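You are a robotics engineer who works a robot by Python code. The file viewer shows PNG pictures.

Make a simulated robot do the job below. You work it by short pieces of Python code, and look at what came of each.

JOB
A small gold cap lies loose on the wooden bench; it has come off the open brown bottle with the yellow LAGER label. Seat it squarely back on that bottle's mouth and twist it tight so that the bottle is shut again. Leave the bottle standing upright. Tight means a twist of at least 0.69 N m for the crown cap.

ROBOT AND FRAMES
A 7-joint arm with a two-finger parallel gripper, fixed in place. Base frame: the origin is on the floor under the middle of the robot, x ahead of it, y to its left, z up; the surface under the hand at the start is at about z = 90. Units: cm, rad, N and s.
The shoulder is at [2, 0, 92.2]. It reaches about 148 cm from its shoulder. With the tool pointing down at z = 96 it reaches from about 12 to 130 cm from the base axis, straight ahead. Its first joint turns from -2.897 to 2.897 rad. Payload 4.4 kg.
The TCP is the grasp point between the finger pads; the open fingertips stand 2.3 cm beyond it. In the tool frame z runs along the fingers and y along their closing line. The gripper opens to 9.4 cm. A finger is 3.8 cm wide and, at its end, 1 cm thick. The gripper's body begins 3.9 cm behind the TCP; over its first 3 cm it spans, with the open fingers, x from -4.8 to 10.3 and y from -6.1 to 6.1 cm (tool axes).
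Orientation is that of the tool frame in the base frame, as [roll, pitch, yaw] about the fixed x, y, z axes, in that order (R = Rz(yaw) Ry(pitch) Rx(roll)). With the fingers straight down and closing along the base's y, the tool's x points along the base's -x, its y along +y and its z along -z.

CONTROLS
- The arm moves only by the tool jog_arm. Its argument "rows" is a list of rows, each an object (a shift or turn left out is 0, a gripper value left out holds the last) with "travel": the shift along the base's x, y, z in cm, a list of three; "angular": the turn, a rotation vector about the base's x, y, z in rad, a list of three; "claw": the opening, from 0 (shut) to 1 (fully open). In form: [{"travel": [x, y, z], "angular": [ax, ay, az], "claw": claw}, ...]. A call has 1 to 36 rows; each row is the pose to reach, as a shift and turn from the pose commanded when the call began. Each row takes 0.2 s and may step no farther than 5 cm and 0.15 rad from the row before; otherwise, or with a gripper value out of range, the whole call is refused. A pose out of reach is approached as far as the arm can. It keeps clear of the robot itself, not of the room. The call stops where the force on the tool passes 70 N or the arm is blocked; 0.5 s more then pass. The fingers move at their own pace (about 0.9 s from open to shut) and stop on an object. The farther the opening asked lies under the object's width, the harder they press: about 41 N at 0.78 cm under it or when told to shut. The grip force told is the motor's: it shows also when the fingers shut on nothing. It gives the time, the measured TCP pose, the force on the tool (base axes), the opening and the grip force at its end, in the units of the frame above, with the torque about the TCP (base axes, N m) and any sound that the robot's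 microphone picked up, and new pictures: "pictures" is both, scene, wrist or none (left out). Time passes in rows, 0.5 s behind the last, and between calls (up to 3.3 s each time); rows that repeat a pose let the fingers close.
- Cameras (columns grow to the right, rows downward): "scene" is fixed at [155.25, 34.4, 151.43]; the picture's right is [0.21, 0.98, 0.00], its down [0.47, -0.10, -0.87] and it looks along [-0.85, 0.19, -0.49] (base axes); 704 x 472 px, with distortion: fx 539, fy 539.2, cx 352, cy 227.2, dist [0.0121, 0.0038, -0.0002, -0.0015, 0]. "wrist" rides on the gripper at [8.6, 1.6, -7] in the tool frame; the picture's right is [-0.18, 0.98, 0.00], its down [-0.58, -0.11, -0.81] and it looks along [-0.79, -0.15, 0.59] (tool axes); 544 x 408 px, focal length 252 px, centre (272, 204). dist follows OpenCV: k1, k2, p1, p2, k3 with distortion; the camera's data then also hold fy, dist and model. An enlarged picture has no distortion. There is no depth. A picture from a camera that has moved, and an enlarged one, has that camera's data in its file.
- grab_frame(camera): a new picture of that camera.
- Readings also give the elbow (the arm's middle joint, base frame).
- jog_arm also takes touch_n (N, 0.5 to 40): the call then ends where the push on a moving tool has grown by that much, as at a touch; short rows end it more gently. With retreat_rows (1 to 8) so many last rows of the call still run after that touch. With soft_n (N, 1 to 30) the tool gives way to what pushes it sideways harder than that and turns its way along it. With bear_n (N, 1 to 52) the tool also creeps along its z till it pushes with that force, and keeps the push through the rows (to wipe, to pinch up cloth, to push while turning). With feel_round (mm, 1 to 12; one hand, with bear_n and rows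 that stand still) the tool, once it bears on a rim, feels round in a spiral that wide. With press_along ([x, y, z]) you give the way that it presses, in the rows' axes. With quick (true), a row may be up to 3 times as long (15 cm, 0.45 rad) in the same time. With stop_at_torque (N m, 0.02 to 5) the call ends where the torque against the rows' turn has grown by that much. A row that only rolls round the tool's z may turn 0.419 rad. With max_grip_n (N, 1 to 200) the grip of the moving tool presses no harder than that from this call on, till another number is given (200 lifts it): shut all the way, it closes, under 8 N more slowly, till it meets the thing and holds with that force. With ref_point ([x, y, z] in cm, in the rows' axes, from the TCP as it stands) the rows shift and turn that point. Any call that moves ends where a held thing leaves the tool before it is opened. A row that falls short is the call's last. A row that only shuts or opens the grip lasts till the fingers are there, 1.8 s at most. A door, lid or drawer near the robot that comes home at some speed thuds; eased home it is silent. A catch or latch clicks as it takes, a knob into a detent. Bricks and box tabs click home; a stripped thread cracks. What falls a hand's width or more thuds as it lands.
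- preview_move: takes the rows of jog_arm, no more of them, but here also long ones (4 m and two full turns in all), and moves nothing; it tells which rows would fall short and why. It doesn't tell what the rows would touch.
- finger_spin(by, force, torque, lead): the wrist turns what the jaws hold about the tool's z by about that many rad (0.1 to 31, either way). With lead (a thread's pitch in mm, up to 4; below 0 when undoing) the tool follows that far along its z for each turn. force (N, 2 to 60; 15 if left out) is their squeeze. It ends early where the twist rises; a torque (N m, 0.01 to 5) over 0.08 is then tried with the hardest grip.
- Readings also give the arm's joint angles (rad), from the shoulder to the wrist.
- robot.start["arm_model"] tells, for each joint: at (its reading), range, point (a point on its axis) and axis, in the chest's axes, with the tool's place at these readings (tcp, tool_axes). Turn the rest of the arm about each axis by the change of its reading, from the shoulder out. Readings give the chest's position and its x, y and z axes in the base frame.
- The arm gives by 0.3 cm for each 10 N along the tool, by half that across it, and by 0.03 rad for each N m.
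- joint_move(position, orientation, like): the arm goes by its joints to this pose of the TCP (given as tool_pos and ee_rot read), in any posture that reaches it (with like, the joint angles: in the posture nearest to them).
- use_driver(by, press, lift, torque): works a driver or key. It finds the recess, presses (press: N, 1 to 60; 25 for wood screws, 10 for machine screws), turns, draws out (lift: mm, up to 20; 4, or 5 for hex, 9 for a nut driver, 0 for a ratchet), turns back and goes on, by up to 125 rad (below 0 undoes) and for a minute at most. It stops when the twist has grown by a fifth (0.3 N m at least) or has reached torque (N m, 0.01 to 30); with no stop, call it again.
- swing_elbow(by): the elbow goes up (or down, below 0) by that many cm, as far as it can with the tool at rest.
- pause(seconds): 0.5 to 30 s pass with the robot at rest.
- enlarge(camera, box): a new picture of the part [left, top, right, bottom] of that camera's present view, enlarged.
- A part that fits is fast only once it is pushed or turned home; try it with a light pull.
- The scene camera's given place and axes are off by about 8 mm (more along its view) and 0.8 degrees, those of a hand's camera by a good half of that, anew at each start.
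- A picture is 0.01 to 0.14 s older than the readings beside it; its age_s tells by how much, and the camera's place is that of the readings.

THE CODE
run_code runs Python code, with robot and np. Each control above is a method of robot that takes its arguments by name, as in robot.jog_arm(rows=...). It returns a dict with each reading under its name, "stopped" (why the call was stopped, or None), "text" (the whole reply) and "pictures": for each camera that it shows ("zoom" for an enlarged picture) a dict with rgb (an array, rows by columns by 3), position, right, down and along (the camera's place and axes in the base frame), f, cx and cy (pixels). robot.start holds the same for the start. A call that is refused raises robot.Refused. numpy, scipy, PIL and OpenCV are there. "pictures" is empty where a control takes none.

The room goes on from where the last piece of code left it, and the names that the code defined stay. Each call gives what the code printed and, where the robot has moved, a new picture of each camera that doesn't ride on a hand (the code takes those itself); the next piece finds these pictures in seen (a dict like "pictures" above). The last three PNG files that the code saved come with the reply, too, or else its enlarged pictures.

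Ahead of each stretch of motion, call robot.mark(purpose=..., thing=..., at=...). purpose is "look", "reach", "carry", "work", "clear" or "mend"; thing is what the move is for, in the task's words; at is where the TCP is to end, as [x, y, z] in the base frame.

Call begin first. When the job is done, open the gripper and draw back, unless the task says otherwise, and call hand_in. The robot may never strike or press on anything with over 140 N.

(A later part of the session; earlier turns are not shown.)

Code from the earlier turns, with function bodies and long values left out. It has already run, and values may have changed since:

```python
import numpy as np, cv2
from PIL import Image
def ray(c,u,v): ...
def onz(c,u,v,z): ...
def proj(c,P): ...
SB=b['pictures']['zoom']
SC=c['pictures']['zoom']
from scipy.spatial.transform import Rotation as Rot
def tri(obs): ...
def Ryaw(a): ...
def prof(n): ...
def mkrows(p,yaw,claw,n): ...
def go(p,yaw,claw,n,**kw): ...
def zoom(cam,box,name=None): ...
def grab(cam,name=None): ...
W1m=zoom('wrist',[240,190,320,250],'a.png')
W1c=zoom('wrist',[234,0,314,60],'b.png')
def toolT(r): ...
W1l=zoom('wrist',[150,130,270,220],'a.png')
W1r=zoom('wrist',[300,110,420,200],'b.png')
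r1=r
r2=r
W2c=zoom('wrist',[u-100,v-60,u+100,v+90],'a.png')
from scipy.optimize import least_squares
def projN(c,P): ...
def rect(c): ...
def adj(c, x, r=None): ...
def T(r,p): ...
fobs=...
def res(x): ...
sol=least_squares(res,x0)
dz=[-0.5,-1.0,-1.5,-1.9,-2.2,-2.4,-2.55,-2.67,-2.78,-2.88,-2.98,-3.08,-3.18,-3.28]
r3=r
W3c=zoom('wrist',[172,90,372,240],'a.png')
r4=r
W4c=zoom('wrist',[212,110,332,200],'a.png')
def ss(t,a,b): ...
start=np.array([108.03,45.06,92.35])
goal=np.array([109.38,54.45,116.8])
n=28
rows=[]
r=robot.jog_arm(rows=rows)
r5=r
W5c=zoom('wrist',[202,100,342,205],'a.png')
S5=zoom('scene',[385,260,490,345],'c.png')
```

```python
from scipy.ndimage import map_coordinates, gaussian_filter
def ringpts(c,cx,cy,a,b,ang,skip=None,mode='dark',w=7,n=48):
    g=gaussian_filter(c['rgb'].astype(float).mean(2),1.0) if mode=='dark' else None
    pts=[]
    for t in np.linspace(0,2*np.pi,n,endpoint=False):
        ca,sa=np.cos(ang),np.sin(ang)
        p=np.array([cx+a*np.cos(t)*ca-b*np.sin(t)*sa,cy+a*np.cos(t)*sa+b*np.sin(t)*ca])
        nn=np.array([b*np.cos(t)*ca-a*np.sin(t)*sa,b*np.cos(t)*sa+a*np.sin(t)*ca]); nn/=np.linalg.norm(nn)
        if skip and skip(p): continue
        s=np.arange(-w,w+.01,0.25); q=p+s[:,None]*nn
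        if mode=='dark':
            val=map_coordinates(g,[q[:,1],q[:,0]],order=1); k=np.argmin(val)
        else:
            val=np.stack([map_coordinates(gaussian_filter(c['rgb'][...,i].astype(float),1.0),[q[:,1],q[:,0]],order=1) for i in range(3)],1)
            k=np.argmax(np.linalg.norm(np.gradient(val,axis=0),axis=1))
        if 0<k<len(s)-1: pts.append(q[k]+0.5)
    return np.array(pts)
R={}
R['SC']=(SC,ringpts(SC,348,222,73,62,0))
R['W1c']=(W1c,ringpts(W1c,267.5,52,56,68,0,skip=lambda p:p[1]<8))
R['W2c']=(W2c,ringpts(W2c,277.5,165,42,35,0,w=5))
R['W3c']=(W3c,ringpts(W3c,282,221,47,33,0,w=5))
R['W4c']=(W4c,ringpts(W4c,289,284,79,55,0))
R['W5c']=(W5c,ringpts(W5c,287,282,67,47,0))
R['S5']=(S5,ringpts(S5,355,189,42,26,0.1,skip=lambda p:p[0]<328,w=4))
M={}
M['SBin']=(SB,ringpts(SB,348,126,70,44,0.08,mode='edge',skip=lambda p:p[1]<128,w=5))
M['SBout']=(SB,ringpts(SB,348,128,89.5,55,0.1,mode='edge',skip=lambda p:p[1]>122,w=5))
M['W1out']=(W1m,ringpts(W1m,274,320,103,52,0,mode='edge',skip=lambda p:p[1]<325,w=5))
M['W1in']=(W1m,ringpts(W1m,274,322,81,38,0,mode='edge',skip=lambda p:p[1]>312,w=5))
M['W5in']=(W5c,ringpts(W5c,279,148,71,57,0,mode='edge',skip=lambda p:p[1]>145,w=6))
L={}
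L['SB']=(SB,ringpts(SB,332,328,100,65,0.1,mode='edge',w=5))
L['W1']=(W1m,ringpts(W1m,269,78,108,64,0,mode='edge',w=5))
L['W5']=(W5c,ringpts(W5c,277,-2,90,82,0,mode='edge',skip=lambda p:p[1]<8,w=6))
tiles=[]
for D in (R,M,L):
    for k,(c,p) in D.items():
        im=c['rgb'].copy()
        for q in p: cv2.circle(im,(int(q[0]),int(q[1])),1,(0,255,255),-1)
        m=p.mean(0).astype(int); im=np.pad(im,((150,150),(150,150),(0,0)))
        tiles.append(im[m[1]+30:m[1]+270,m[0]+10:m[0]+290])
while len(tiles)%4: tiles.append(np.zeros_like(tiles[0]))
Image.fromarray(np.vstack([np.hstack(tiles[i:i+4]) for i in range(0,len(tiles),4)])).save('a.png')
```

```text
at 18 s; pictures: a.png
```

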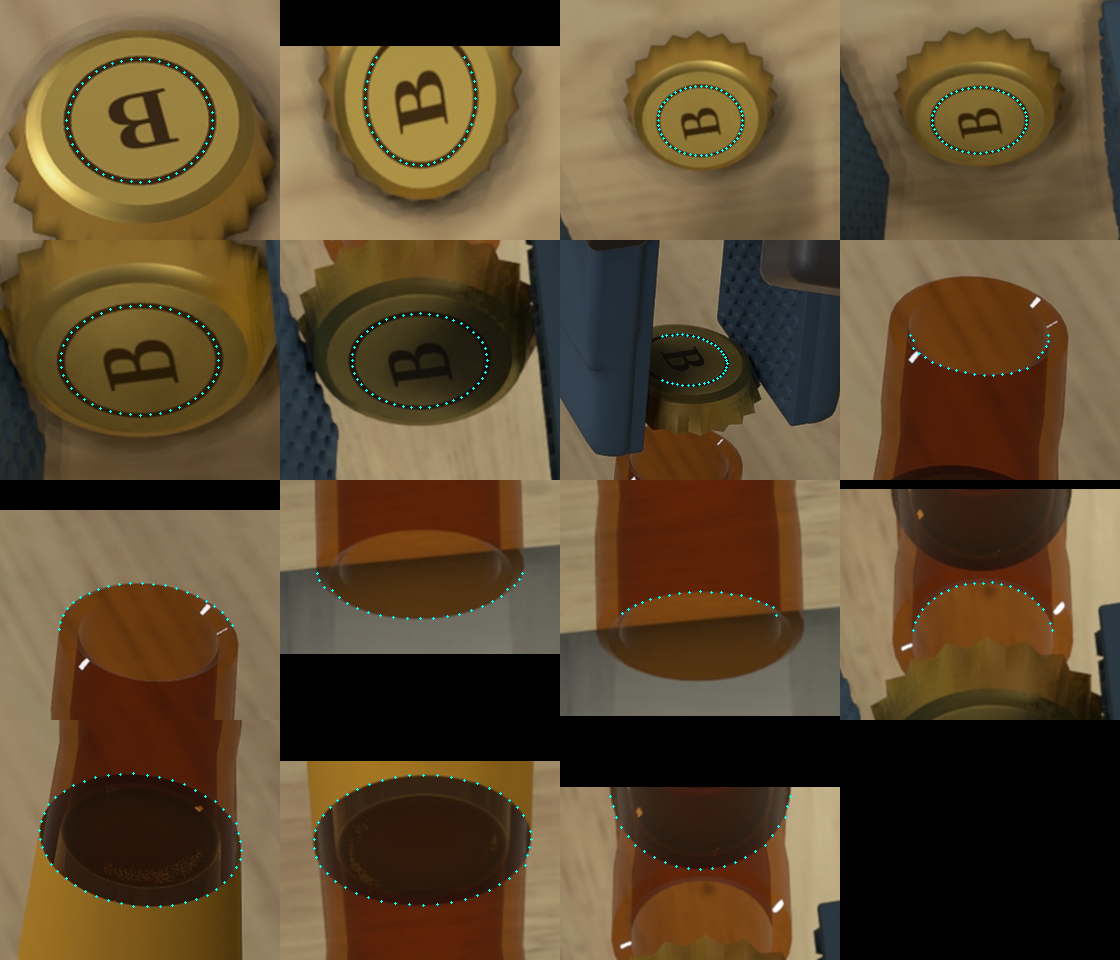

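```python
def circres(c,pts,C,nrm,rad):
    d=c['along']+((pts[:,:1]-c['cx'])/c['f'])*c['right']+((pts[:,1:]-c['cy'])/c['f'])*c['down']
    t=((C-c['position'])@nrm)/(d@nrm); P=c['position']+d*t[:,None]
    return np.linalg.norm(P-C,axis=1)-rad
reads={1:r1,2:r2,3:r3,4:r4,5:r5}
poseof={id(W1c):1,id(W1m):1,id(W1l):1,id(W1r):1,id(W2c):2,id(W3c):3,id(W4c):4,id(W5c):5}
UP=np.array([0,0,1.])
fobs2=fobs+[('w',W5c,r5,1,-1,0,128,158),('w',W5c,r5,-1,-1,0,205,348),('w',W5c,r5,1,1,0,395,116),('s',S5,r5,1,-1,0,313,283),('s',S5,r5,1,1,0,461,256),('s',S5,r5,-1,1,0,388,150)]
def unpack(x):
    return dict(xs=x[0:6],xw=x[6:12],cap=x[12:15],m=x[15:18],fg=x[18:22],held=x[22:25],tilt=x[25:27],rr=x[27],ri=x[28],ro=x[29],rl=x[30],zl=x[31],dp=x[32:62].reshape(5,6))
def tool(u,i):
    tp,tR=toolT(reads[i]); d=u['dp'][i-1]; return tp+d[:3],Rot.from_rotvec(d[3:]).as_matrix()@tR
def cam(u,c):
    if id(c) not in poseof: return adj(c,u['xs'])
    i=poseof[id(c)]; tp,tR=toolT(reads[i]); d=u['dp'][i-1]; Q=Rot.from_rotvec(d[3:]).as_matrix()
    c2=dict(c); c2['position']=tp+d[:3]+Q@(c['position']-tp)
    for k in('right','down','along'): c2[k]=Q@c[k]
    return adj(c2,u['xw'])
def res2(x):
    u=unpack(x); out=[]; sg=0.03
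    for k in('SC','W1c','W2c','W3c'): c,p=R[k]; out+=list(circres(cam(u,c),p,u['cap'],UP,u['rr'])/sg)
    for k,i in(('W4c',4),('W5c',5),('S5',5)):
        c,p=R[k]; tp,tR=tool(u,i); nn=np.r_[u['tilt'],1.]; nn/=np.linalg.norm(nn)
        out+=list(circres(cam(u,c),p,tp+tR@u['held'],tR@nn,u['rr'])/sg)
    for k,(c,p) in M.items(): out+=list(circres(cam(u,c),p,u['m'],UP,u['ri'] if k.endswith('in') else u['ro'])/0.06)
    for k,(c,p) in L.items(): out+=list(circres(cam(u,c),p,np.r_[u['m'][:2],u['zl']],UP,u['rl'])/sg)
    hw,tz,gap,th=u['fg']
    for k,c,rr,sx,sy,o,uu,vv in fobs2:
        i=[j for j in reads if reads[j] is rr][0]; tp,tR=tool(u,i); P=tp+tR@np.array([sx*hw,sy*(rr['opening']/2+gap+o*th),tz]); c2=cam(u,c)
        out+=list((projN(c2,P)-[uu,vv])/c['f']*np.linalg.norm(P-c2['position'])/0.07)
    out+=list(u['xs'][:3]/0.6)+list(u['xs'][3:]/0.01)+list(u['xw'][:3]/0.3)+list(u['xw'][3:]/0.005)
    out+=[(hw-1.9)/0.15,(tz-2.3)/0.2,(gap-0.05)/0.08,(th-0.9)/0.1]+list(u['tilt']/0.05)
    out+=list((u['dp']/np.array([.05,.05,.05,.002,.002,.002])).ravel())
    return np.array(out)
x0=np.r_[sol.x,0,0,1.7,0,0,0.88,1.0,1.3,1.55,109.5,np.zeros(30)]
sol2=least_squares(res2,x0,loss='soft_l1'); u=unpack(sol2.x); sd=unpack(np.sqrt(np.diag(np.linalg.inv(sol2.jac.T@sol2.jac))))
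for k in u: print(k,u[k],'+-',sd[k] if k!='dp' else '')
print(sol2.cost,len(res2(sol2.x)))
tp,tR=tool(u,5); hc=tp+tR@u['held']; print('held cap top',hc,'mouth-cap',u['m']-hc, 'normal',tR@np.r_[u['tilt'],1.])
```

```text
xs [0.275 0.424 0.976 0.001 0.001 0.015] +- [0.277 0.242 0.304 0.003 0.005 0.004]
xw [-0.08  -0.347  0.036  0.001 -0.001 -0.002] +- [0.06  0.155 0.135 0.002 0.004 0.003]
cap [107.978  44.998  90.713] +- [0.048 0.051 0.202]
m [109.288  54.473 112.527] +- [0.053 0.056 0.195]
fg [ 1.865  2.241 -0.003  0.965] +- [0.033 0.187 0.039 0.078]
held [-0.045 -0.004  1.786] +- [0.083 0.039 0.202]
tilt [-0.024  0.025] +- [0.01  0.013]
rr 0.8423494465330295 +- 0.004722106822455359
ri 1.0088310460369634 +- 0.01693728984691633
ro 1.2550048170577341 +- 0.018174151058419054
rl 1.4676333048773547 +- 0.008141977838501393
zl 108.8323268112989 +- 0.1961128475108606
dp [[-0.026  0.009 -0.011  0.     0.002 -0.   ]
 [ 0.027 -0.001  0.09   0.    -0.     0.   ]
 [ 0.023 -0.037 -0.023 -0.    -0.     0.   ]
 [ 0.     0.     0.     0.     0.     0.   ]
 [-0.022  0.022 -0.008  0.002 -0.001 -0.   ]] +- 
388.0405247105948 615
held cap top [109.272  54.425 115.026] mouth-cap [ 0.016  0.048 -2.498] normal [-0.025 -0.025 -1.   ]
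at 18 s; pictures: none, as the robot has not moved
```

```python
for k,i in(('W2c',2),('W3c',3),('W4c',4),('W5c',5)):
    c,p=R[k]; c2=cam(u,c); tp,tR=tool(u,i)
    C0=u['cap'] if i<4 else tp+tR@u['held']
    f=lambda x: circres(c2,p,x[:3],tR@(np.r_[x[3:5],1.]/np.linalg.norm(np.r_[x[3:5],1.])),u['rr'])
    s=least_squares(f,np.r_[C0,0,0]); print(k,tR.T@(s.x[:3]-tp),s.x[3:],np.std(s.fun))
```

```text
W2c [0.196 0.018 4.449] [0.001 0.004] 0.0033773669503026306
W3c [-0.031  0.098  1.731] [-0.005  0.002] 0.00486184461677337
W4c [ 0.212 -0.142  1.668] [-0.002  0.002] 0.00288089955504869
W5c [0.065 0.085 1.634] [-0.001  0.002] 0.002875227417414838
at 18 s; pictures: none, as the robot has not moved
```

```python
sol3=least_squares(lambda x:np.r_[res2(x),x[25:27]/0.001],sol2.x,loss='linear'); u=unpack(sol3.x)
tp,tR=tool(u,5); hc=tp+tR@u['held']; off=u['m']-hc; print(u['held'],u['m'],hc,off)
assert np.linalg.norm(off[:2])<0.2
robot.mark(purpose='carry',thing='gold cap',at=[109.3,54.45,114.6])
dz=[-0.35,-0.8,-1.2,-1.5,-1.7,-1.85,-1.97,-2.08,-2.18,-2.28,-2.38,-2.48,-2.58,-2.68,-2.78]
rows=[{'travel':[float(off[0]*min(1,(i+1)/3)),float(off[1]*min(1,(i+1)/3)),d]} for i,d in enumerate(dz)]
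r=robot.jog_arm(rows=rows,touch_n=4); print(r['text']); r6=r
W6c=zoom('wrist',[202,100,342,205],'a.png')
S6=zoom('scene',[385,275,490,360],'c.png')
```

```text
[-0.496  0.131  2.089] [108.894  54.261 112.093] [108.895  54.21  114.56 ] [-0.001  0.051 -2.467]
time: 20.7
tool_pos: [109.23, 54.39, 114.83]
ee_rot: [3.14, 0.001, 0.025]
contact_force: [-1.6, -0.2, 1.1]
ft_torque: [0.02, -0.02, 0.0]
opening: 2.95
gripper_force: 40.5
joint angles: [-0.469, 0.962, -0.017, 0.625, 0.0, 1.574, -2.697]
elbow: [53.61, 26.3, 127.43]
joints allow a turn about the tool's z of: [5.585, -0.175]
chest position: [-0.05, -0.05, 92.36]
chest axes: [[1.0, 0.0, 0.0], [0.0, 1.0, 0.0], [0.0, 0.0, 1.0]]
stopped in row 9: the force on the tool changed by as much as was asked; the commanded pose now lies on the row's line, as far along as the tool got
at 21 s; pictures: scene, a.png, c.png
```

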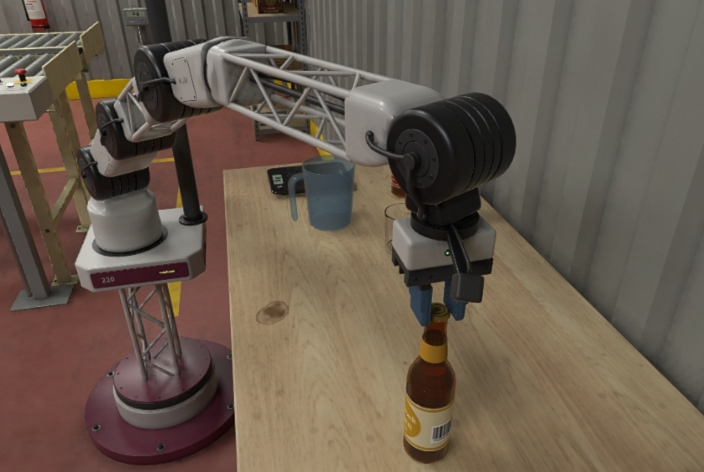

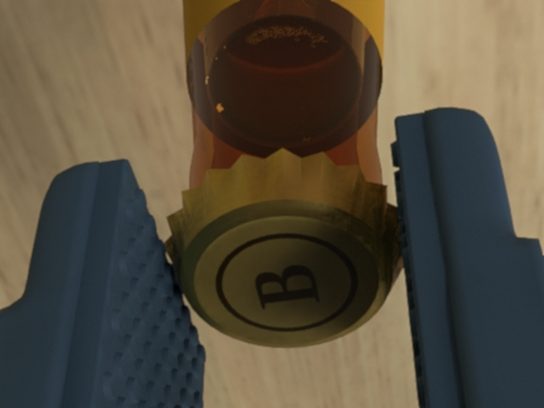

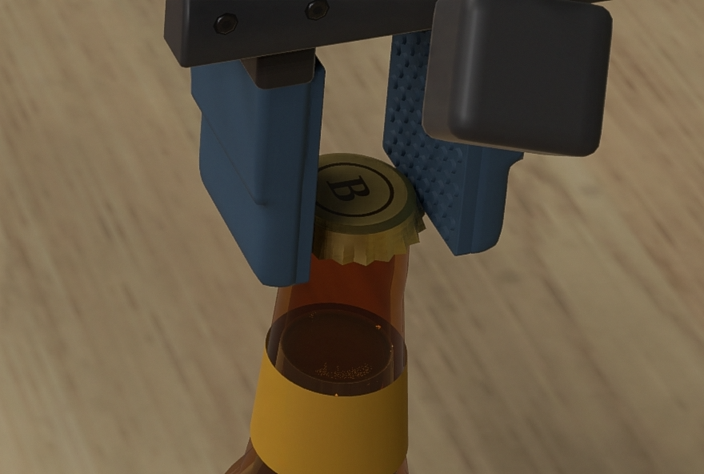

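```python
fobs2=fobs+[('w',W5c,r5,1,-1,0,128,158),('w',W5c,r5,-1,-1,0,205,348),('w',W5c,r5,1,1,0,395,116),('s',S5,r5,1,1,0,313,283),('s',S5,r5,1,-1,0,461,256),('s',S5,r5,-1,-1,0,388,150)]
sol3=least_squares(lambda x:np.r_[res2(x),x[25:27]/0.002],x0,loss='soft_l1'); u=unpack(sol3.x)
for k in u: print(k,u[k])
print(sol3.cost)
tp,tR=tool(u,5); hc=tp+tR@u['held']; print('off at 5',u['m']-hc)
# now
pS=ringpts(S6,350,188,42,26,0.1,skip=lambda p:p[0]<324,w=4)
pW=ringpts(W6c,287,282,67,47,0)
lW=ringpts(W6c,284,74,98,80,0,mode='edge',w=8,skip=lambda p:p[1]<8 or p[1]>140)
lS=ringpts(S6,336,349,71,46,0.1,mode='edge',w=5)
cW=adj(W6c,u['xw']); cS=adj(S6,u['xs'])
def fitc(c,p,rad,x0_,z=None):
    if z is None: s=least_squares(lambda x:circres(c,p,x,UP,rad),x0_,loss='soft_l1',f_scale=0.01); return s.x
    s=least_squares(lambda x:circres(c,p,np.r_[x,z],UP,rad),x0_[:2],loss='soft_l1',f_scale=0.01); return np.r_[s.x,z]
zc=(T(r6,u['held']))[2]
print('cap W',fitc(cW,pW,u['rr'],hc-[0,0,2]),fitc(cW,pW,u['rr'],hc,zc),'label W',fitc(cW,lW,u['rl'],np.r_[u['m'][:2],u['zl']]),fitc(cW,lW,u['rl'],u['m'],u['zl']))
print('cap S',fitc(cS,pS,u['rr'],hc,zc),'label S',fitc(cS,lS,u['rl'],u['m'],u['zl']))
```

```text
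xs [0.279 0.364 0.664 0.001 0.001 0.016]
xw [-0.095 -0.329 -0.072  0.001 -0.003 -0.001]
cap [108.024  44.98   90.692]
m [109.344  54.498 112.59 ]
fg [1.864 2.284 0.083 0.896]
held [ 0.054 -0.021  1.684]
tilt [-0.001  0.001]
rr 0.8479536044559027
ri 1.0156524616884028
ro 1.259090678544611
rl 1.4740471825261552
zl 108.87781999903893
dp [[-0.036  0.027  0.014  0.001  0.002 -0.   ]
 [ 0.032 -0.003  0.071  0.    -0.    -0.   ]
 [ 0.029 -0.045 -0.057 -0.    -0.     0.   ]
 [-0.     0.    -0.    -0.    -0.    -0.   ]
 [-0.023  0.01  -0.014  0.002 -0.    -0.   ]]
252.20379078977706
off at 5 [-0.023  0.065 -2.533]
cap W [109.346  54.404 113.17 ] [109.321  54.408 113.146] label W [109.338  54.406 109.003] [109.255  54.415 108.878]
cap S [109.494  54.417 113.146] label S [109.36   54.465 108.878]
at 21 s; pictures: none, as the robot has not moved
```

```python
robot.mark(purpose='work',thing='gold cap',at=[109.3,54.45,114.5])
rows=[{'travel':[0,0,0]} for _ in range(6)]
r=robot.jog_arm(rows=rows,bear_n=14); print(r['text']); r7=r
W7c=zoom('wrist',[202,100,342,205],'a.png')
S7=zoom('scene',[385,275,490,360],'c.png')
```

```text
time: 22.3
tool_pos: [109.23, 54.38, 114.79]
ee_rot: [3.14, -0.002, 0.022]
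contact_force: [-1.2, 0.9, 14.8]
mean force: [-1.17, 0.35, 11.89]
ft_torque: [0.01, -0.01, -0.01]
opening: 2.95
gripper_force: 41.1
joint angles: [-0.469, 0.955, -0.012, 0.632, 0.0, 1.566, -2.697]
elbow: [53.55, 26.32, 127.77]
joints allow a turn about the tool's z of: [5.585, -0.175]
chest position: [-0.06, -0.06, 92.36]
chest axes: [[1.0, 0.0, 0.0002], [0.0, 1.0, 0.0001], [-0.0002, -0.0001, 1.0]]
at 22 s; pictures: scene, a.png, c.png
```

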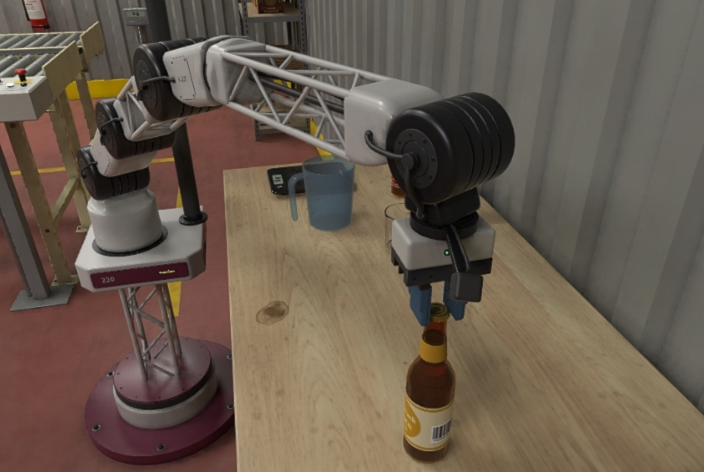

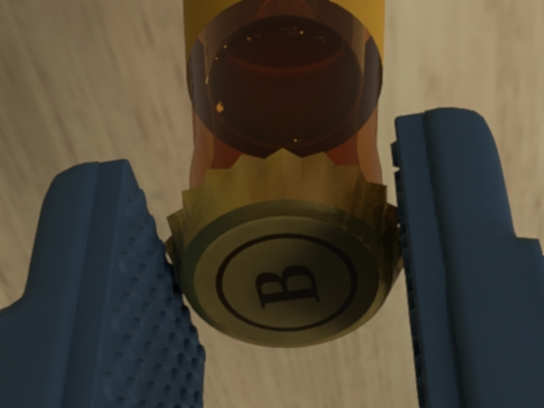

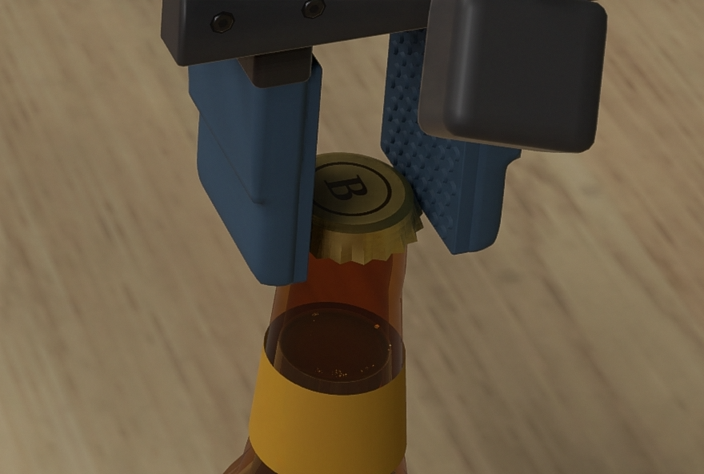

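```python
B7=zoom('scene',[385,385,475,465])
robot.mark(purpose='work',thing='gold cap',at=[109.3,54.45,114.5])
angs=np.cumsum([0.05,0.1]+[0.14]*11)
rows=[{'angular':[0,0,-float(a)]} for a in angs]
r=robot.jog_arm(rows=rows,bear_n=25,stop_at_torque=0.2); print(r['text']); r8=r
W8c=zoom('wrist',[202,100,342,205],'a.png')
B8=zoom('scene',[385,385,475,465])
Image.fromarray(np.hstack([B7['rgb'],B8['rgb']])).save('c.png')
```

```text
time: 25.1
tool_pos: [109.38, 54.35, 114.57]
ee_rot: [-3.137, 0.0, -1.236]
contact_force: [0.5, 0.2, 1.3]
ft_torque: [0.07, -0.1, -0.04]
opening: 2.95
gripper_force: 40.9
joint angles: [-0.469, 0.951, -0.003, 0.627, -0.002, 1.562, -1.436]
elbow: [53.57, 25.97, 127.8]
joints allow a turn about the tool's z of: [4.363, -1.571]
chest position: [-0.05, -0.05, 92.36]
chest axes: [[1.0, 0.0, 0.0], [0.0, 1.0, 0.0], [0.0, 0.0, 1.0]]
stopped in row 12: the torque grew by the amount asked; the commanded pose is now the measured one
at 25 s; pictures: scene, a.png, c.png
```

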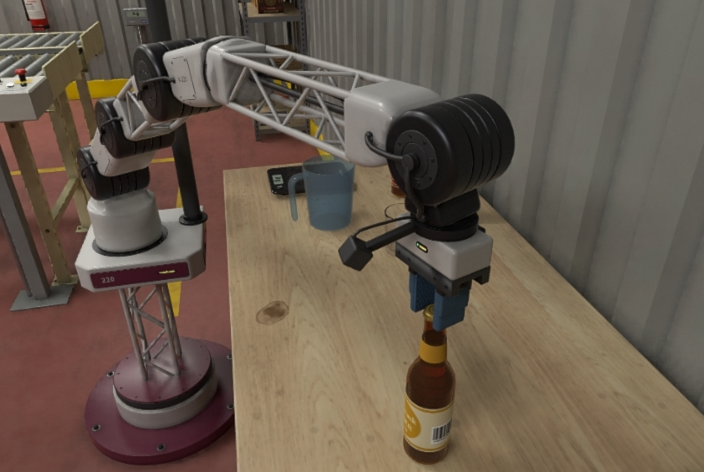

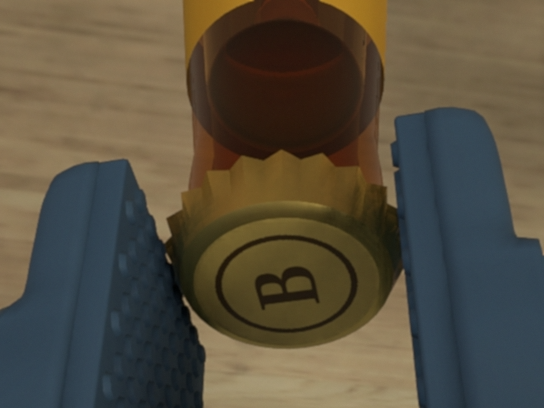

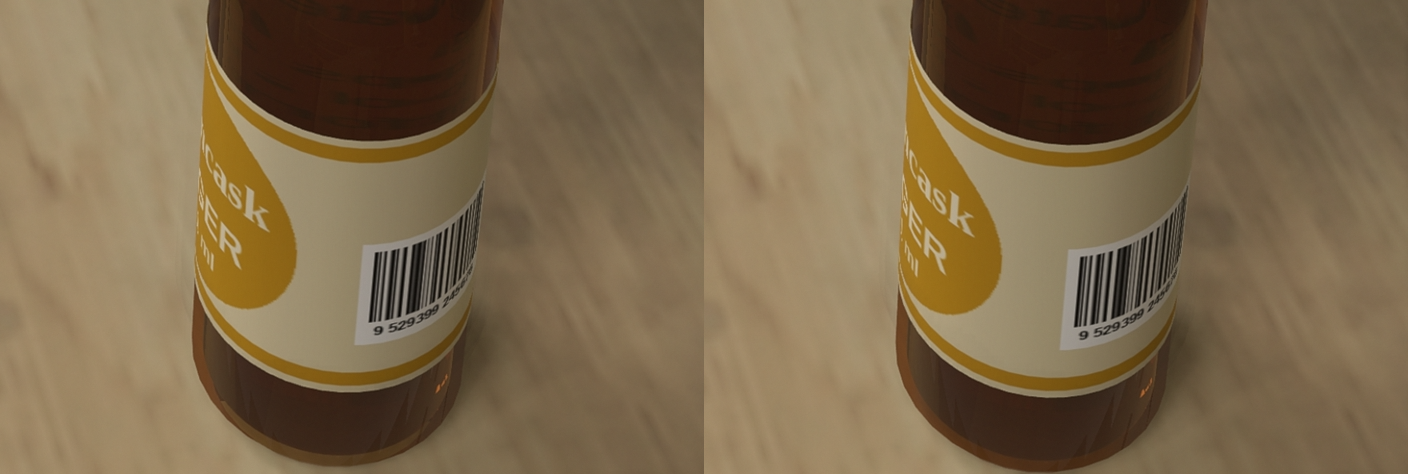

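```python
def capgap(Wc,rr,lab=(284,76,98,80)):
    cW=adj(Wc,u['xw']); tp,tR=toolT(rr)
    pW=ringpts(Wc,287,283,67,47,0)
    lW=ringpts(Wc,*lab,0,mode='edge',w=8,skip=lambda p:p[1]<8 or p[1]>140)
    nz=-tR[:,2]
    fc=lambda p,rad,x0_: least_squares(lambda x:circres(cW,p,x,nz,rad),x0_,loss='soft_l1',f_scale=0.01).x
    a=tR.T@(fc(pW,u['rr'],T(rr,u['held']))-tp); b=tR.T@(fc(lW,u['rl'],T(rr,[0,0,5.9]))-tp)
    # label on the cap's axis
    s=least_squares(lambda x:circres(cW,lW,tp+tR@np.array([a[0],x[0],x[1]]),nz,u['rl']),[0,5.9],loss='soft_l1',f_scale=0.01).x
    print('cap',a,'label',b,'gap',b[2]-a[2],'gap on axis',s[1]-a[2])
capgap(W6c,r6);capgap(W7c,r7);capgap(W8c,r8,(286,78,99,80))
print('mouth-label',u['m'][2]-u['zl'])
def shift(A,B,box):
    x0_,y0_,x1,y1=box; a=cv2.cvtColor(A['rgb'],cv2.COLOR_RGB2GRAY); b=cv2.cvtColor(B['rgb'],cv2.COLOR_RGB2GRAY)
    m=cv2.matchTemplate(b,a[y0_:y1,x0_:x1],cv2.TM_CCOEFF_NORMED); _,mx,_,l=cv2.minMaxLoc(m); return l[0]-x0_,l[1]-y0_,round(mx,3)
print(shift(B7,B8,(350,235,440,350)),shift(B7,B8,(215,170,300,290)),shift(B7,B8,(180,380,300,460)),B7['f'])
S8=zoom('scene',[385,275,490,360],'c.png')
F8=zoom('scene',[345,300,515,472],'b.png')
```

```text
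cap [ 0.111 -0.018  1.667] label [ 0.118 -0.024  5.826] gap 4.15929407498562 gap on axis 4.169519199345137
cap [ 0.019 -0.067  1.773] label [ 0.021 -0.087  5.924] gap 4.150804819949849 gap on axis 4.153170738701279
cap [-0.09   0.091  1.657] label [-0.059  0.099  5.684] gap 4.0273503965789 gap on axis 4.072922912374786
mouth-label 3.711759750882962
(1, 5, 0.984) (1, 6, 0.979) (-1, 5, 0.996) 3206.2
at 25 s; pictures: c.png, b.png
```

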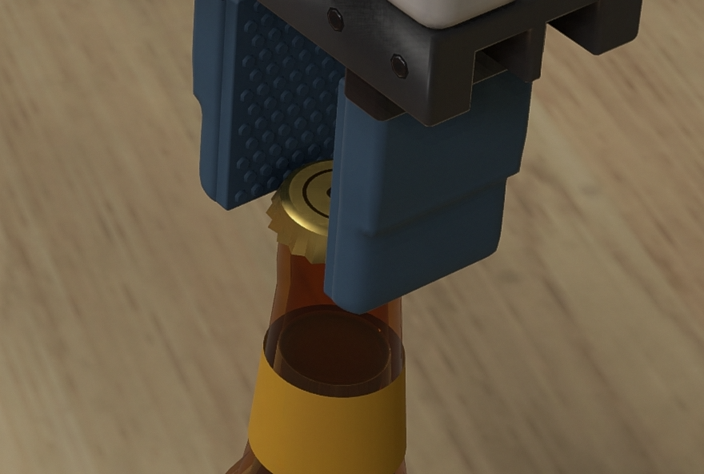

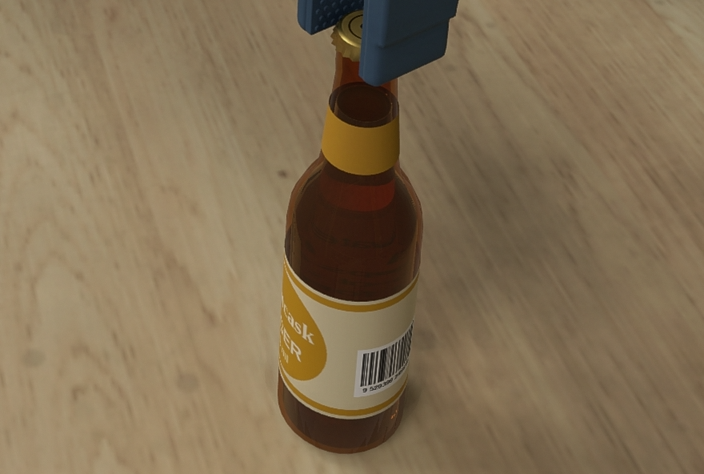

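```python
robot.mark(purpose='work',thing='gold cap',at=[109.35,54.4,114.5])
rows=[{'angular':[0,0,0]} for _ in range(4)]+[{'angular':[0,0,-0.04*(i+1)]} for i in range(12)]
r=robot.jog_arm(rows=rows,bear_n=44,stop_at_torque=0.82); print(r['text']); r9=r
W9c=zoom('wrist',[202,100,342,205],'a.png')
B9=zoom('scene',[385,385,475,465])
Image.fromarray(np.hstack([B8['rgb'],B9['rgb']])).save('c.png')
print(shift(B8,B9,(350,240,440,355)),shift(B8,B9,(215,175,300,295)),shift(B8,B9,(180,380,300,460)))
capgap(W9c,r9,(286,80,99,80))
```

```text
time: 30.6
tool_pos: [109.05, 54.46, 114.08]
ee_rot: [-3.13, 0.002, -1.695]
contact_force: [-1.5, 0.3, 44.5]
ft_torque: [-0.03, 0.05, 0.57]
opening: 2.98
gripper_force: 41.1
joint angles: [-0.471, 0.937, 0.009, 0.644, -0.003, 1.541, -0.974]
elbow: [53.17, 26.13, 128.13]
joints allow a turn about the tool's z of: [3.84, -1.92]
chest position: [-0.08, -0.07, 92.36]
chest axes: [[1.0, 0.0, 0.0004], [0.0, 1.0, 0.0002], [-0.0004, -0.0002, 1.0]]
(-41, -6, 0.696) (-39, -41, 0.482) (-4, -10, 0.995)
cap [-0.505 -0.246  2.096] label [-0.214 -0.179  6.04 ] gap 3.9435682975740534 gap on axis 4.280351291072353
at 31 s; pictures: scene, a.png, c.png
```

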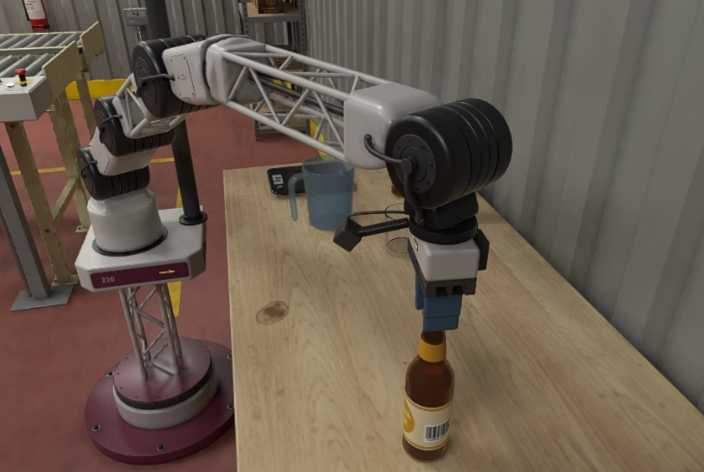

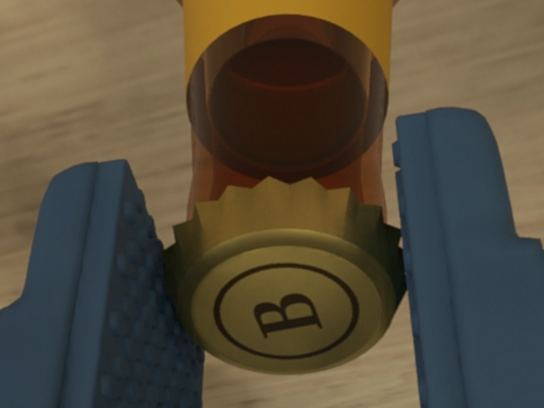

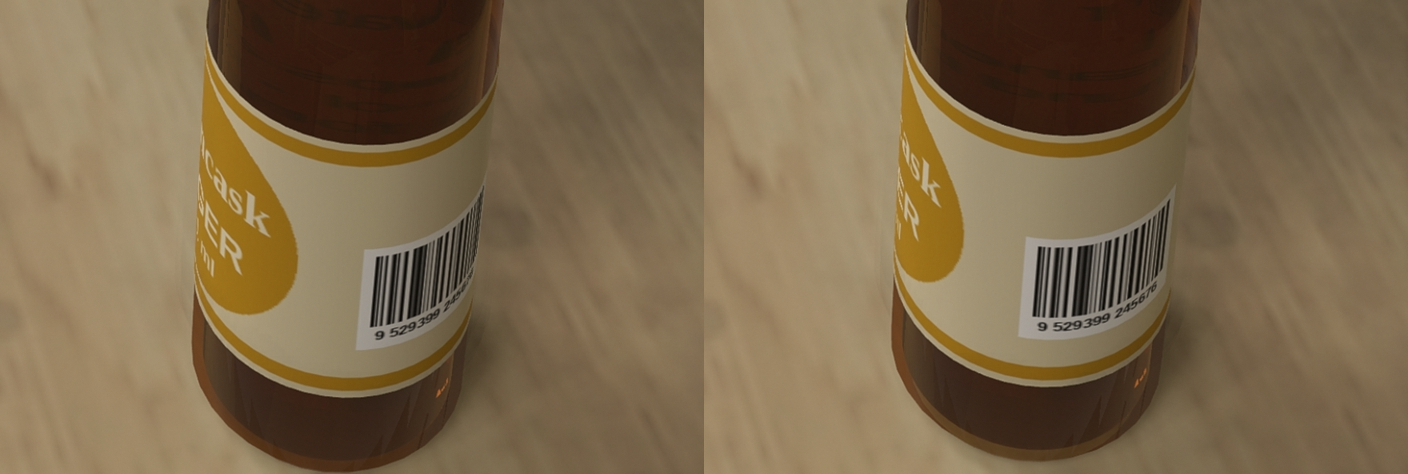

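```python
r=robot.pause(seconds=0.5); print(r['text']); r10=r
W10c=zoom('wrist',[202,100,342,205],'a.png')
B10=zoom('scene',[385,385,475,465])
print(shift(B9,B10,(315,230,440,345)),shift(W9c,W10c,(240,280,335,345)))
S10=zoom('scene',[385,275,490,360],'c.png')
W10=grab('wrist','b.png')
```

```text
time: 31.1
tool_pos: [109.05, 54.47, 114.07]
ee_rot: [-3.132, 0.002, -1.697]
contact_force: [-1.0, 0.2, 44.2]
mean force: [-1.54, -0.07, 43.61]
ft_torque: [-0.03, 0.1, 0.41]
opening: 2.98
gripper_force: 40.8
joint angles: [-0.471, 0.939, 0.009, 0.642, -0.005, 1.543, -0.972]
elbow: [53.17, 26.13, 128.13]
chest position: [-0.08, -0.07, 92.36]
chest axes: [[1.0, 0.0, 0.0004], [0.0, 1.0, 0.0002], [-0.0004, -0.0002, 1.0]]
(0, 0, 0.956) (0, 0, 0.997)
at 31 s; pictures: scene, a.png, c.png, b.png
```

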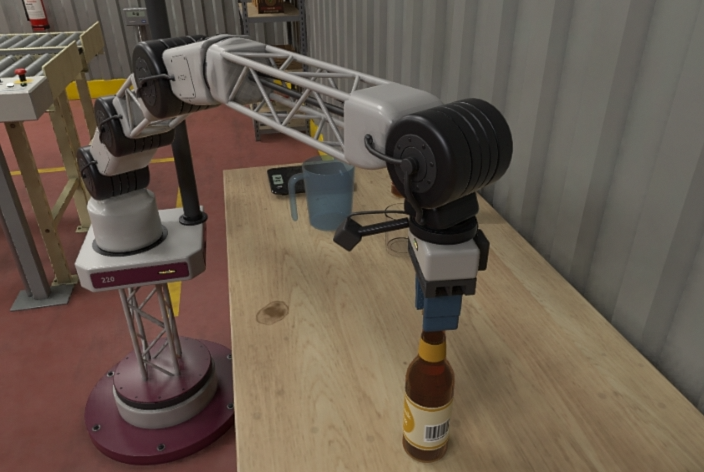

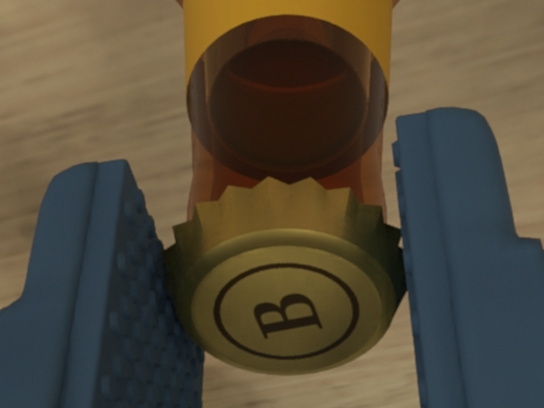

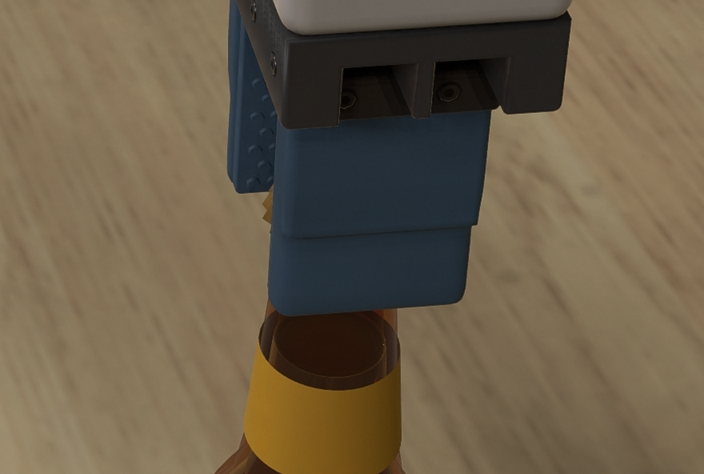

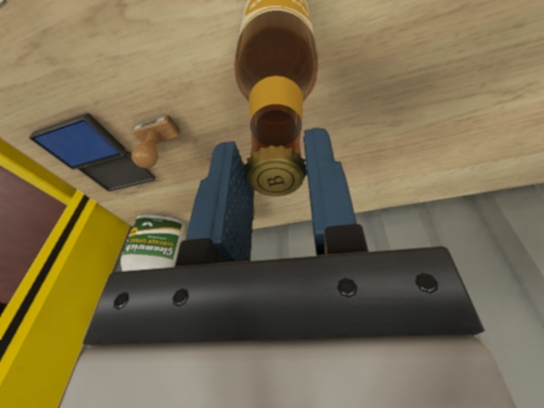

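```python
robot.mark(purpose='work',thing='gold cap',at=[109.05,54.45,114.05])
rows=[{'angular':[0,0,0.01]} for _ in range(4)]
r=robot.jog_arm(rows=rows,bear_n=52); print(r['text']); r11=r
W11c=zoom('wrist',[202,100,342,205],'a.png')
B11=zoom('scene',[385,385,475,465])
print(shift(B10,B11,(315,230,440,345)),shift(W10c,W11c,(240,280,335,345)))
```

```text
time: 32.1
tool_pos: [109.09, 54.43, 114.05]
ee_rot: [-3.13, 0.011, -1.703]
contact_force: [-4.7, -0.8, 50.3]
mean force: [-2.81, 1.56, 50.81]
ft_torque: [-0.05, 0.1, 0.18]
opening: 2.99
gripper_force: 41.0
joint angles: [-0.469, 0.935, 0.01, 0.646, 0.002, 1.536, -0.969]
elbow: [53.38, 25.88, 128.06]
joints allow a turn about the tool's z of: [3.84, -1.92]
chest position: [-0.09, -0.07, 92.36]
chest axes: [[1.0, -0.0001, 0.0005], [0.0001, 1.0, 0.0002], [-0.0005, -0.0002, 1.0]]
(-1, 1, 0.953) (0, 1, 0.993)
at 32 s; pictures: scene, a.png
```

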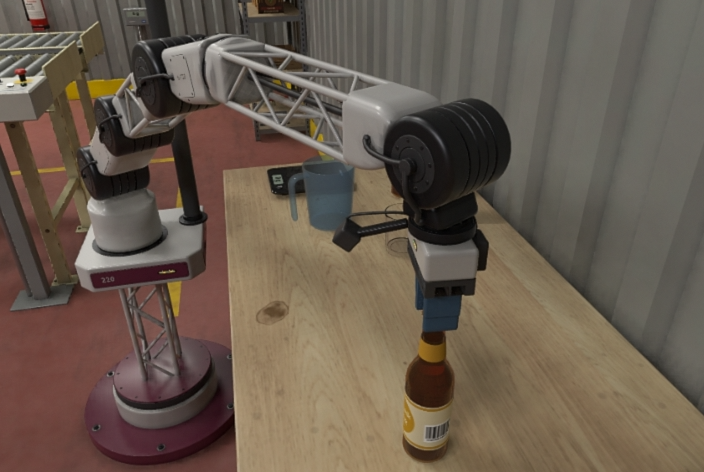

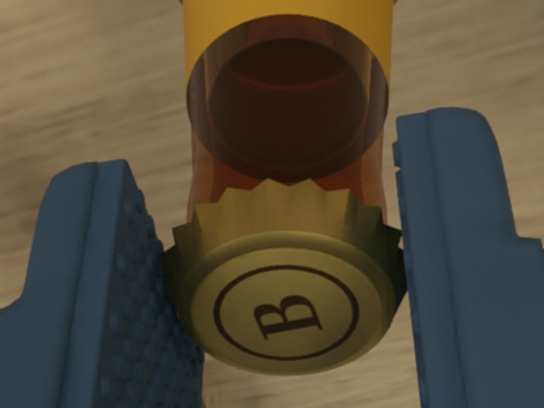

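```python
robot.mark(purpose='work',thing='gold cap',at=[109.05,54.45,114.0])
rows=[{'travel':[-0.05,0,0],'angular':[0,0,-0.035*(i+1)]} for i in range(6)]
r=robot.jog_arm(rows=rows,bear_n=52,stop_at_torque=0.6); print(r['text']); r12=r
W12c=zoom('wrist',[202,100,342,205],'a.png')
B12=zoom('scene',[385,385,475,465])
Image.fromarray(np.hstack([B11['rgb'],B12['rgb']])).save('c.png')
print(shift(B11,B12,(315,230,400,345)),shift(W11c,W12c,(240,280,335,345)))
```

```text
time: 33.9
tool_pos: [109.17, 54.37, 111.77]
ee_rot: [-3.131, 0.006, -1.915]
contact_force: [-1.9, 1.1, 33.7]
ft_torque: [-0.05, 0.04, 0.06]
opening: 3.02
gripper_force: 40.8
joint angles: [-0.469, 0.925, 0.031, 0.674, -0.002, 1.499, -0.757]
elbow: [53.21, 25.93, 128.14]
joints allow a turn about the tool's z of: [3.665, -2.094]
chest position: [-0.08, -0.06, 92.36]
chest axes: [[1.0, 0.0, 0.0003], [0.0, 1.0, 0.0002], [-0.0003, -0.0002, 1.0]]
(0, -1, 0.969) (-185, -136, 0.603)
at 34 s; pictures: scene, a.png, c.png
```

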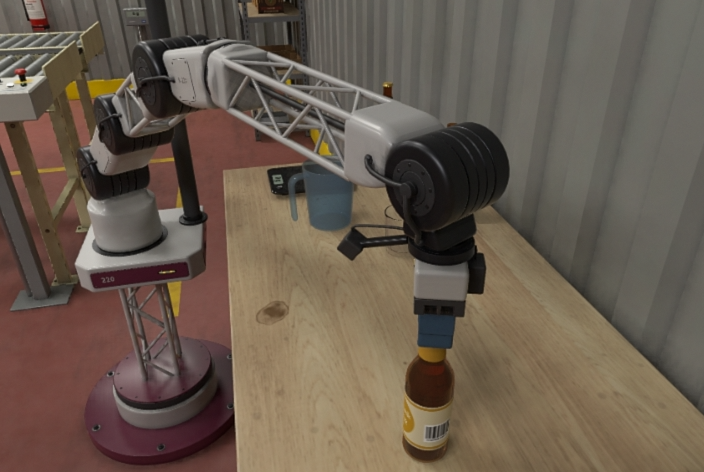

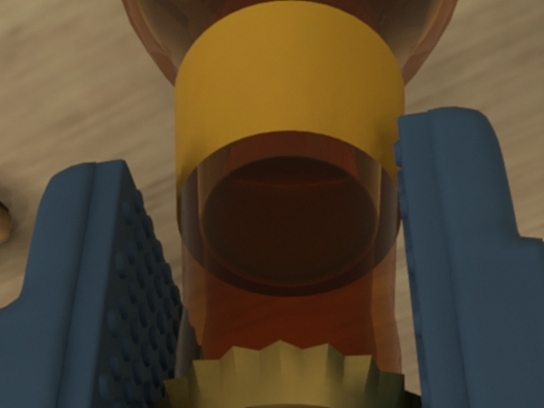

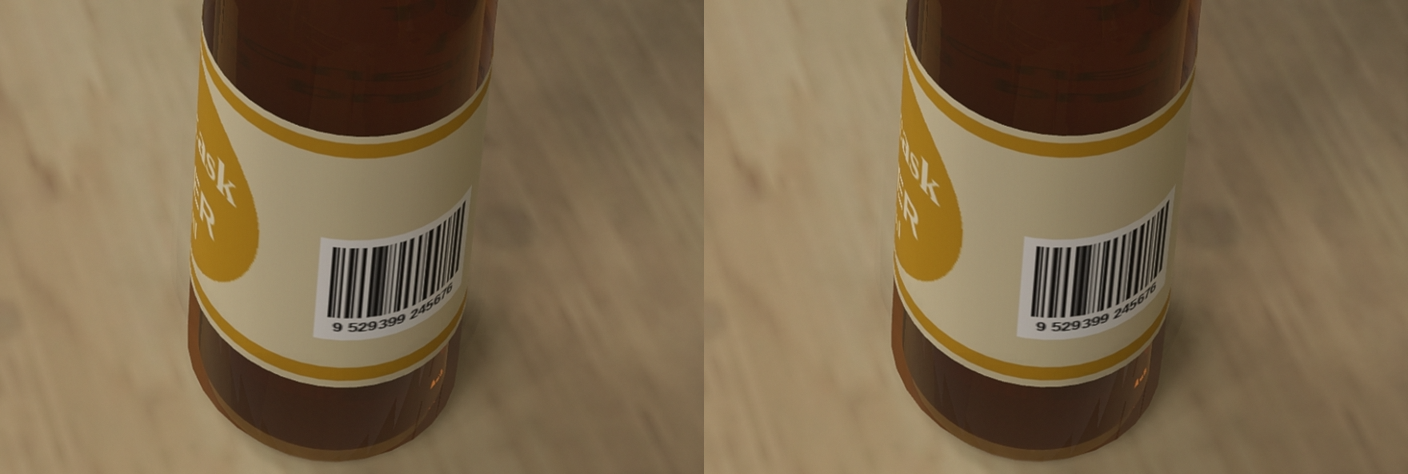

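```python
W12d=zoom('wrist',[202,160,342,265],'a.png')
def capfit(Wc,rr,guess):
    cW=adj(Wc,u['xw']); tp,tR=toolT(rr); nz=-tR[:,2]
    C=T(rr,guess)
    for wdt in (16,8,5):
        th=np.linspace(0,2*np.pi,40,endpoint=False)
        P=C+u['rr']*(np.cos(th)[:,None]*tR[:,0]+np.sin(th)[:,None]*tR[:,1])
        (ex,ey),(ea,eb),an=cv2.fitEllipse(projN(cW,P).astype(np.float32))
        p=ringpts(Wc,ex-.5,ey-.5,ea/2,eb/2,np.radians(an),w=wdt)
        C=least_squares(lambda x:circres(cW,p,x,nz,u['rr']),C,loss='cauchy',f_scale=0.01).x
    return cW,C,tR
def polar(cW,C,tR,rmax=0.72):
    th=np.linspace(0,2*np.pi,1440,endpoint=False); rs=np.linspace(0.1,rmax,40)
    nz=-tR[:,2]; ex=np.array([1.,0,0])-nz*nz[0]; ex/=np.linalg.norm(ex); ey=np.cross(nz,ex)
    P=C+rs[:,None,None]*(np.cos(th)[None,:,None]*ex+np.sin(th)[None,:,None]*ey)
    uv=projN(cW,P)-.5; g=np.log(cW['rgb'].astype(float).mean(2)+5); g=g-gaussian_filter(g,12)
    im=map_coordinates(g,[uv[...,1],uv[...,0]],order=1); return (im-im.mean())*np.sqrt(rs)[:,None]
def relang(a,b):
    cc=np.fft.ifft(np.fft.fft(b,axis=1)*np.conj(np.fft.fft(a,axis=1)),axis=1).real.sum(0); k=np.argmax(cc)
    return ((k/1440*2*np.pi+np.pi)%(2*np.pi)-np.pi), cc[k]/np.sqrt((a*a).sum()*(b*b).sum())
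ref=polar(*capfit(W8c,r8,[0.05,0,1.68]))
for nm,Wc,rr,gz in(('7',W7c,r7,1.68),('8',W8c,r8,1.68),('9',W9c,r9,1.25),('10',W10c,r10,1.25),('11',W11c,r11,1.22),('12',W12d,r12,-1.05)):
    cW,C,tR=capfit(Wc,rr,[0.05,0,gz]); a=relang(ref,polar(cW,C,tR)); print(nm,'cap in tool',tR.T@(C-toolT(rr)[0]),'world',C,'angle',np.round(a,3),'yaw',round(rr['ee_rot'][2]-r8['ee_rot'][2],3))
def bottle(B,x0_):
    c=adj(B,u['xs']); g=B['rgb'].astype(float).mean(2); g=gaussian_filter(g,1.5); return c,g
cB,gB=bottle(B8,None); th=np.radians(np.linspace(-85,15,120)); zs=np.linspace(91.0,99.5,70)
def samp(c,g,x):
    P=np.stack([x[0]+2.98*np.cos(th+x[2])[None,:]+0*zs[:,None],x[1]+2.98*np.sin(th+x[2])[None,:]+0*zs[:,None],zs[:,None]+0*th[None,:]],-1)
    uv=projN(c,P)-.5; s=map_coordinates(g,[uv[...,1],uv[...,0]],order=1); return (s-s.mean())/s.std()
refB=samp(cB,gB,[109.47,54.45,0])
def botpose(B):
    c,g=bottle(B,None); best=None
    for a0 in np.arange(-0.6,0.31,0.05):
        s=least_squares(lambda x:(samp(c,g,x)-refB).ravel(),[109.3,54.45,a0],x_scale=[.1,.1,.03],max_nfev=25)
        if best is None or s.cost<best.cost: best=s
    return best.x,round(best.cost)
for nm,B in(('7',B7),('9',B9),('11',B11),('12',B12)): print(nm,botpose(B))
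```

```text
7 cap in tool [ 0.019 -0.067  1.773] world [109.251  54.445 113.017] angle [1.257 0.967] yaw 1.258
8 cap in tool [-0.084  0.092  1.652] world [109.272  54.402 112.918] angle [0. 1.] yaw 0.0
9 cap in tool [-0.039 -0.171  1.204] world [109.239  54.478 112.878] angle [-0.375  0.995] yaw -0.459
10 cap in tool [-0.018 -0.172  1.184] world [109.234  54.467 112.887] angle [-0.375  0.996] yaw -0.461
11 cap in tool [0.274 0.007 1.06 ] world [109.06   54.17  112.987] angle [0.668 0.05 ] yaw -0.467
12 cap in tool [ 0.018  0.01  -1.107] world [109.141  54.354 112.876] angle [-0.367  0.967] yaw -0.679
7 (array([109.351,  54.495,  -0.009]), 6)
9 (array([109.192,  54.374,  -0.234]), 77)
11 (array([109.205,  54.372,  -0.242]), 84)
12 (array([109.191,  54.371,  -0.243]), 82)
at 34 s; pictures: a.png
```

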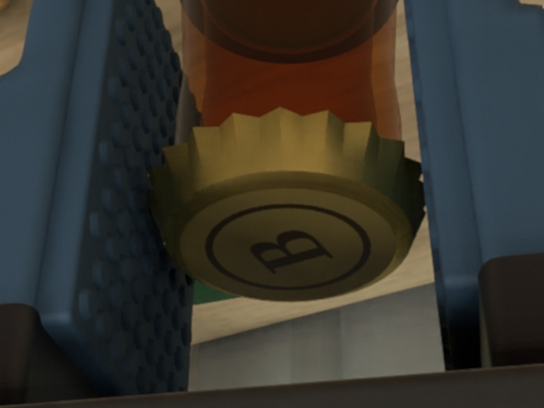

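```python
robot.mark(purpose='mend',thing='gold cap',at=[109.2,54.4,115.9])
rows=[{'travel':[0,0,0.5],'claw':0.0},{'travel':[0,0,0.95],'claw':0.0},{'travel':[0,0,0.95],'claw':0.43}]
for zz in (1.4,2.3,3.4,4.4,5.0,5.2): rows.append({'travel':[0,0,zz],'claw':0.43})
rows+= [{'travel':[0,0,5.2],'claw':0.43},{'travel':[0,0,5.2],'claw':0.245}]
r=robot.jog_arm(rows=rows); print(r['text']); r13=r
W13c=zoom('wrist',[202,100,342,205],'a.png')
S13=zoom('scene',[385,275,490,360],'c.png')
B13=zoom('scene',[385,385,475,465]); print(botpose(B13))
```

```text
time: 37.3
tool_pos: [109.12, 54.44, 114.91]
ee_rot: [-3.139, -0.003, -1.915]
contact_force: [0.4, -0.2, -0.1]
mean force: [-0.21, 0.14, 0.27]
ft_torque: [0.02, -0.02, 0.01]
opening: 3.0
gripper_force: 40.3
joint angles: [-0.469, 0.951, 0.0, 0.616, -0.003, 1.574, -0.756]
elbow: [53.65, 26.04, 127.41]
joints allow a turn about the tool's z of: [3.665, -2.094]
chest position: [-0.05, -0.05, 92.36]
chest axes: [[1.0, 0.0, 0.0], [0.0, 1.0, 0.0], [0.0, 0.0, 1.0]]
(array([109.202,  54.366,  -0.243]), 85)
at 37 s; pictures: scene, a.png, c.png
```

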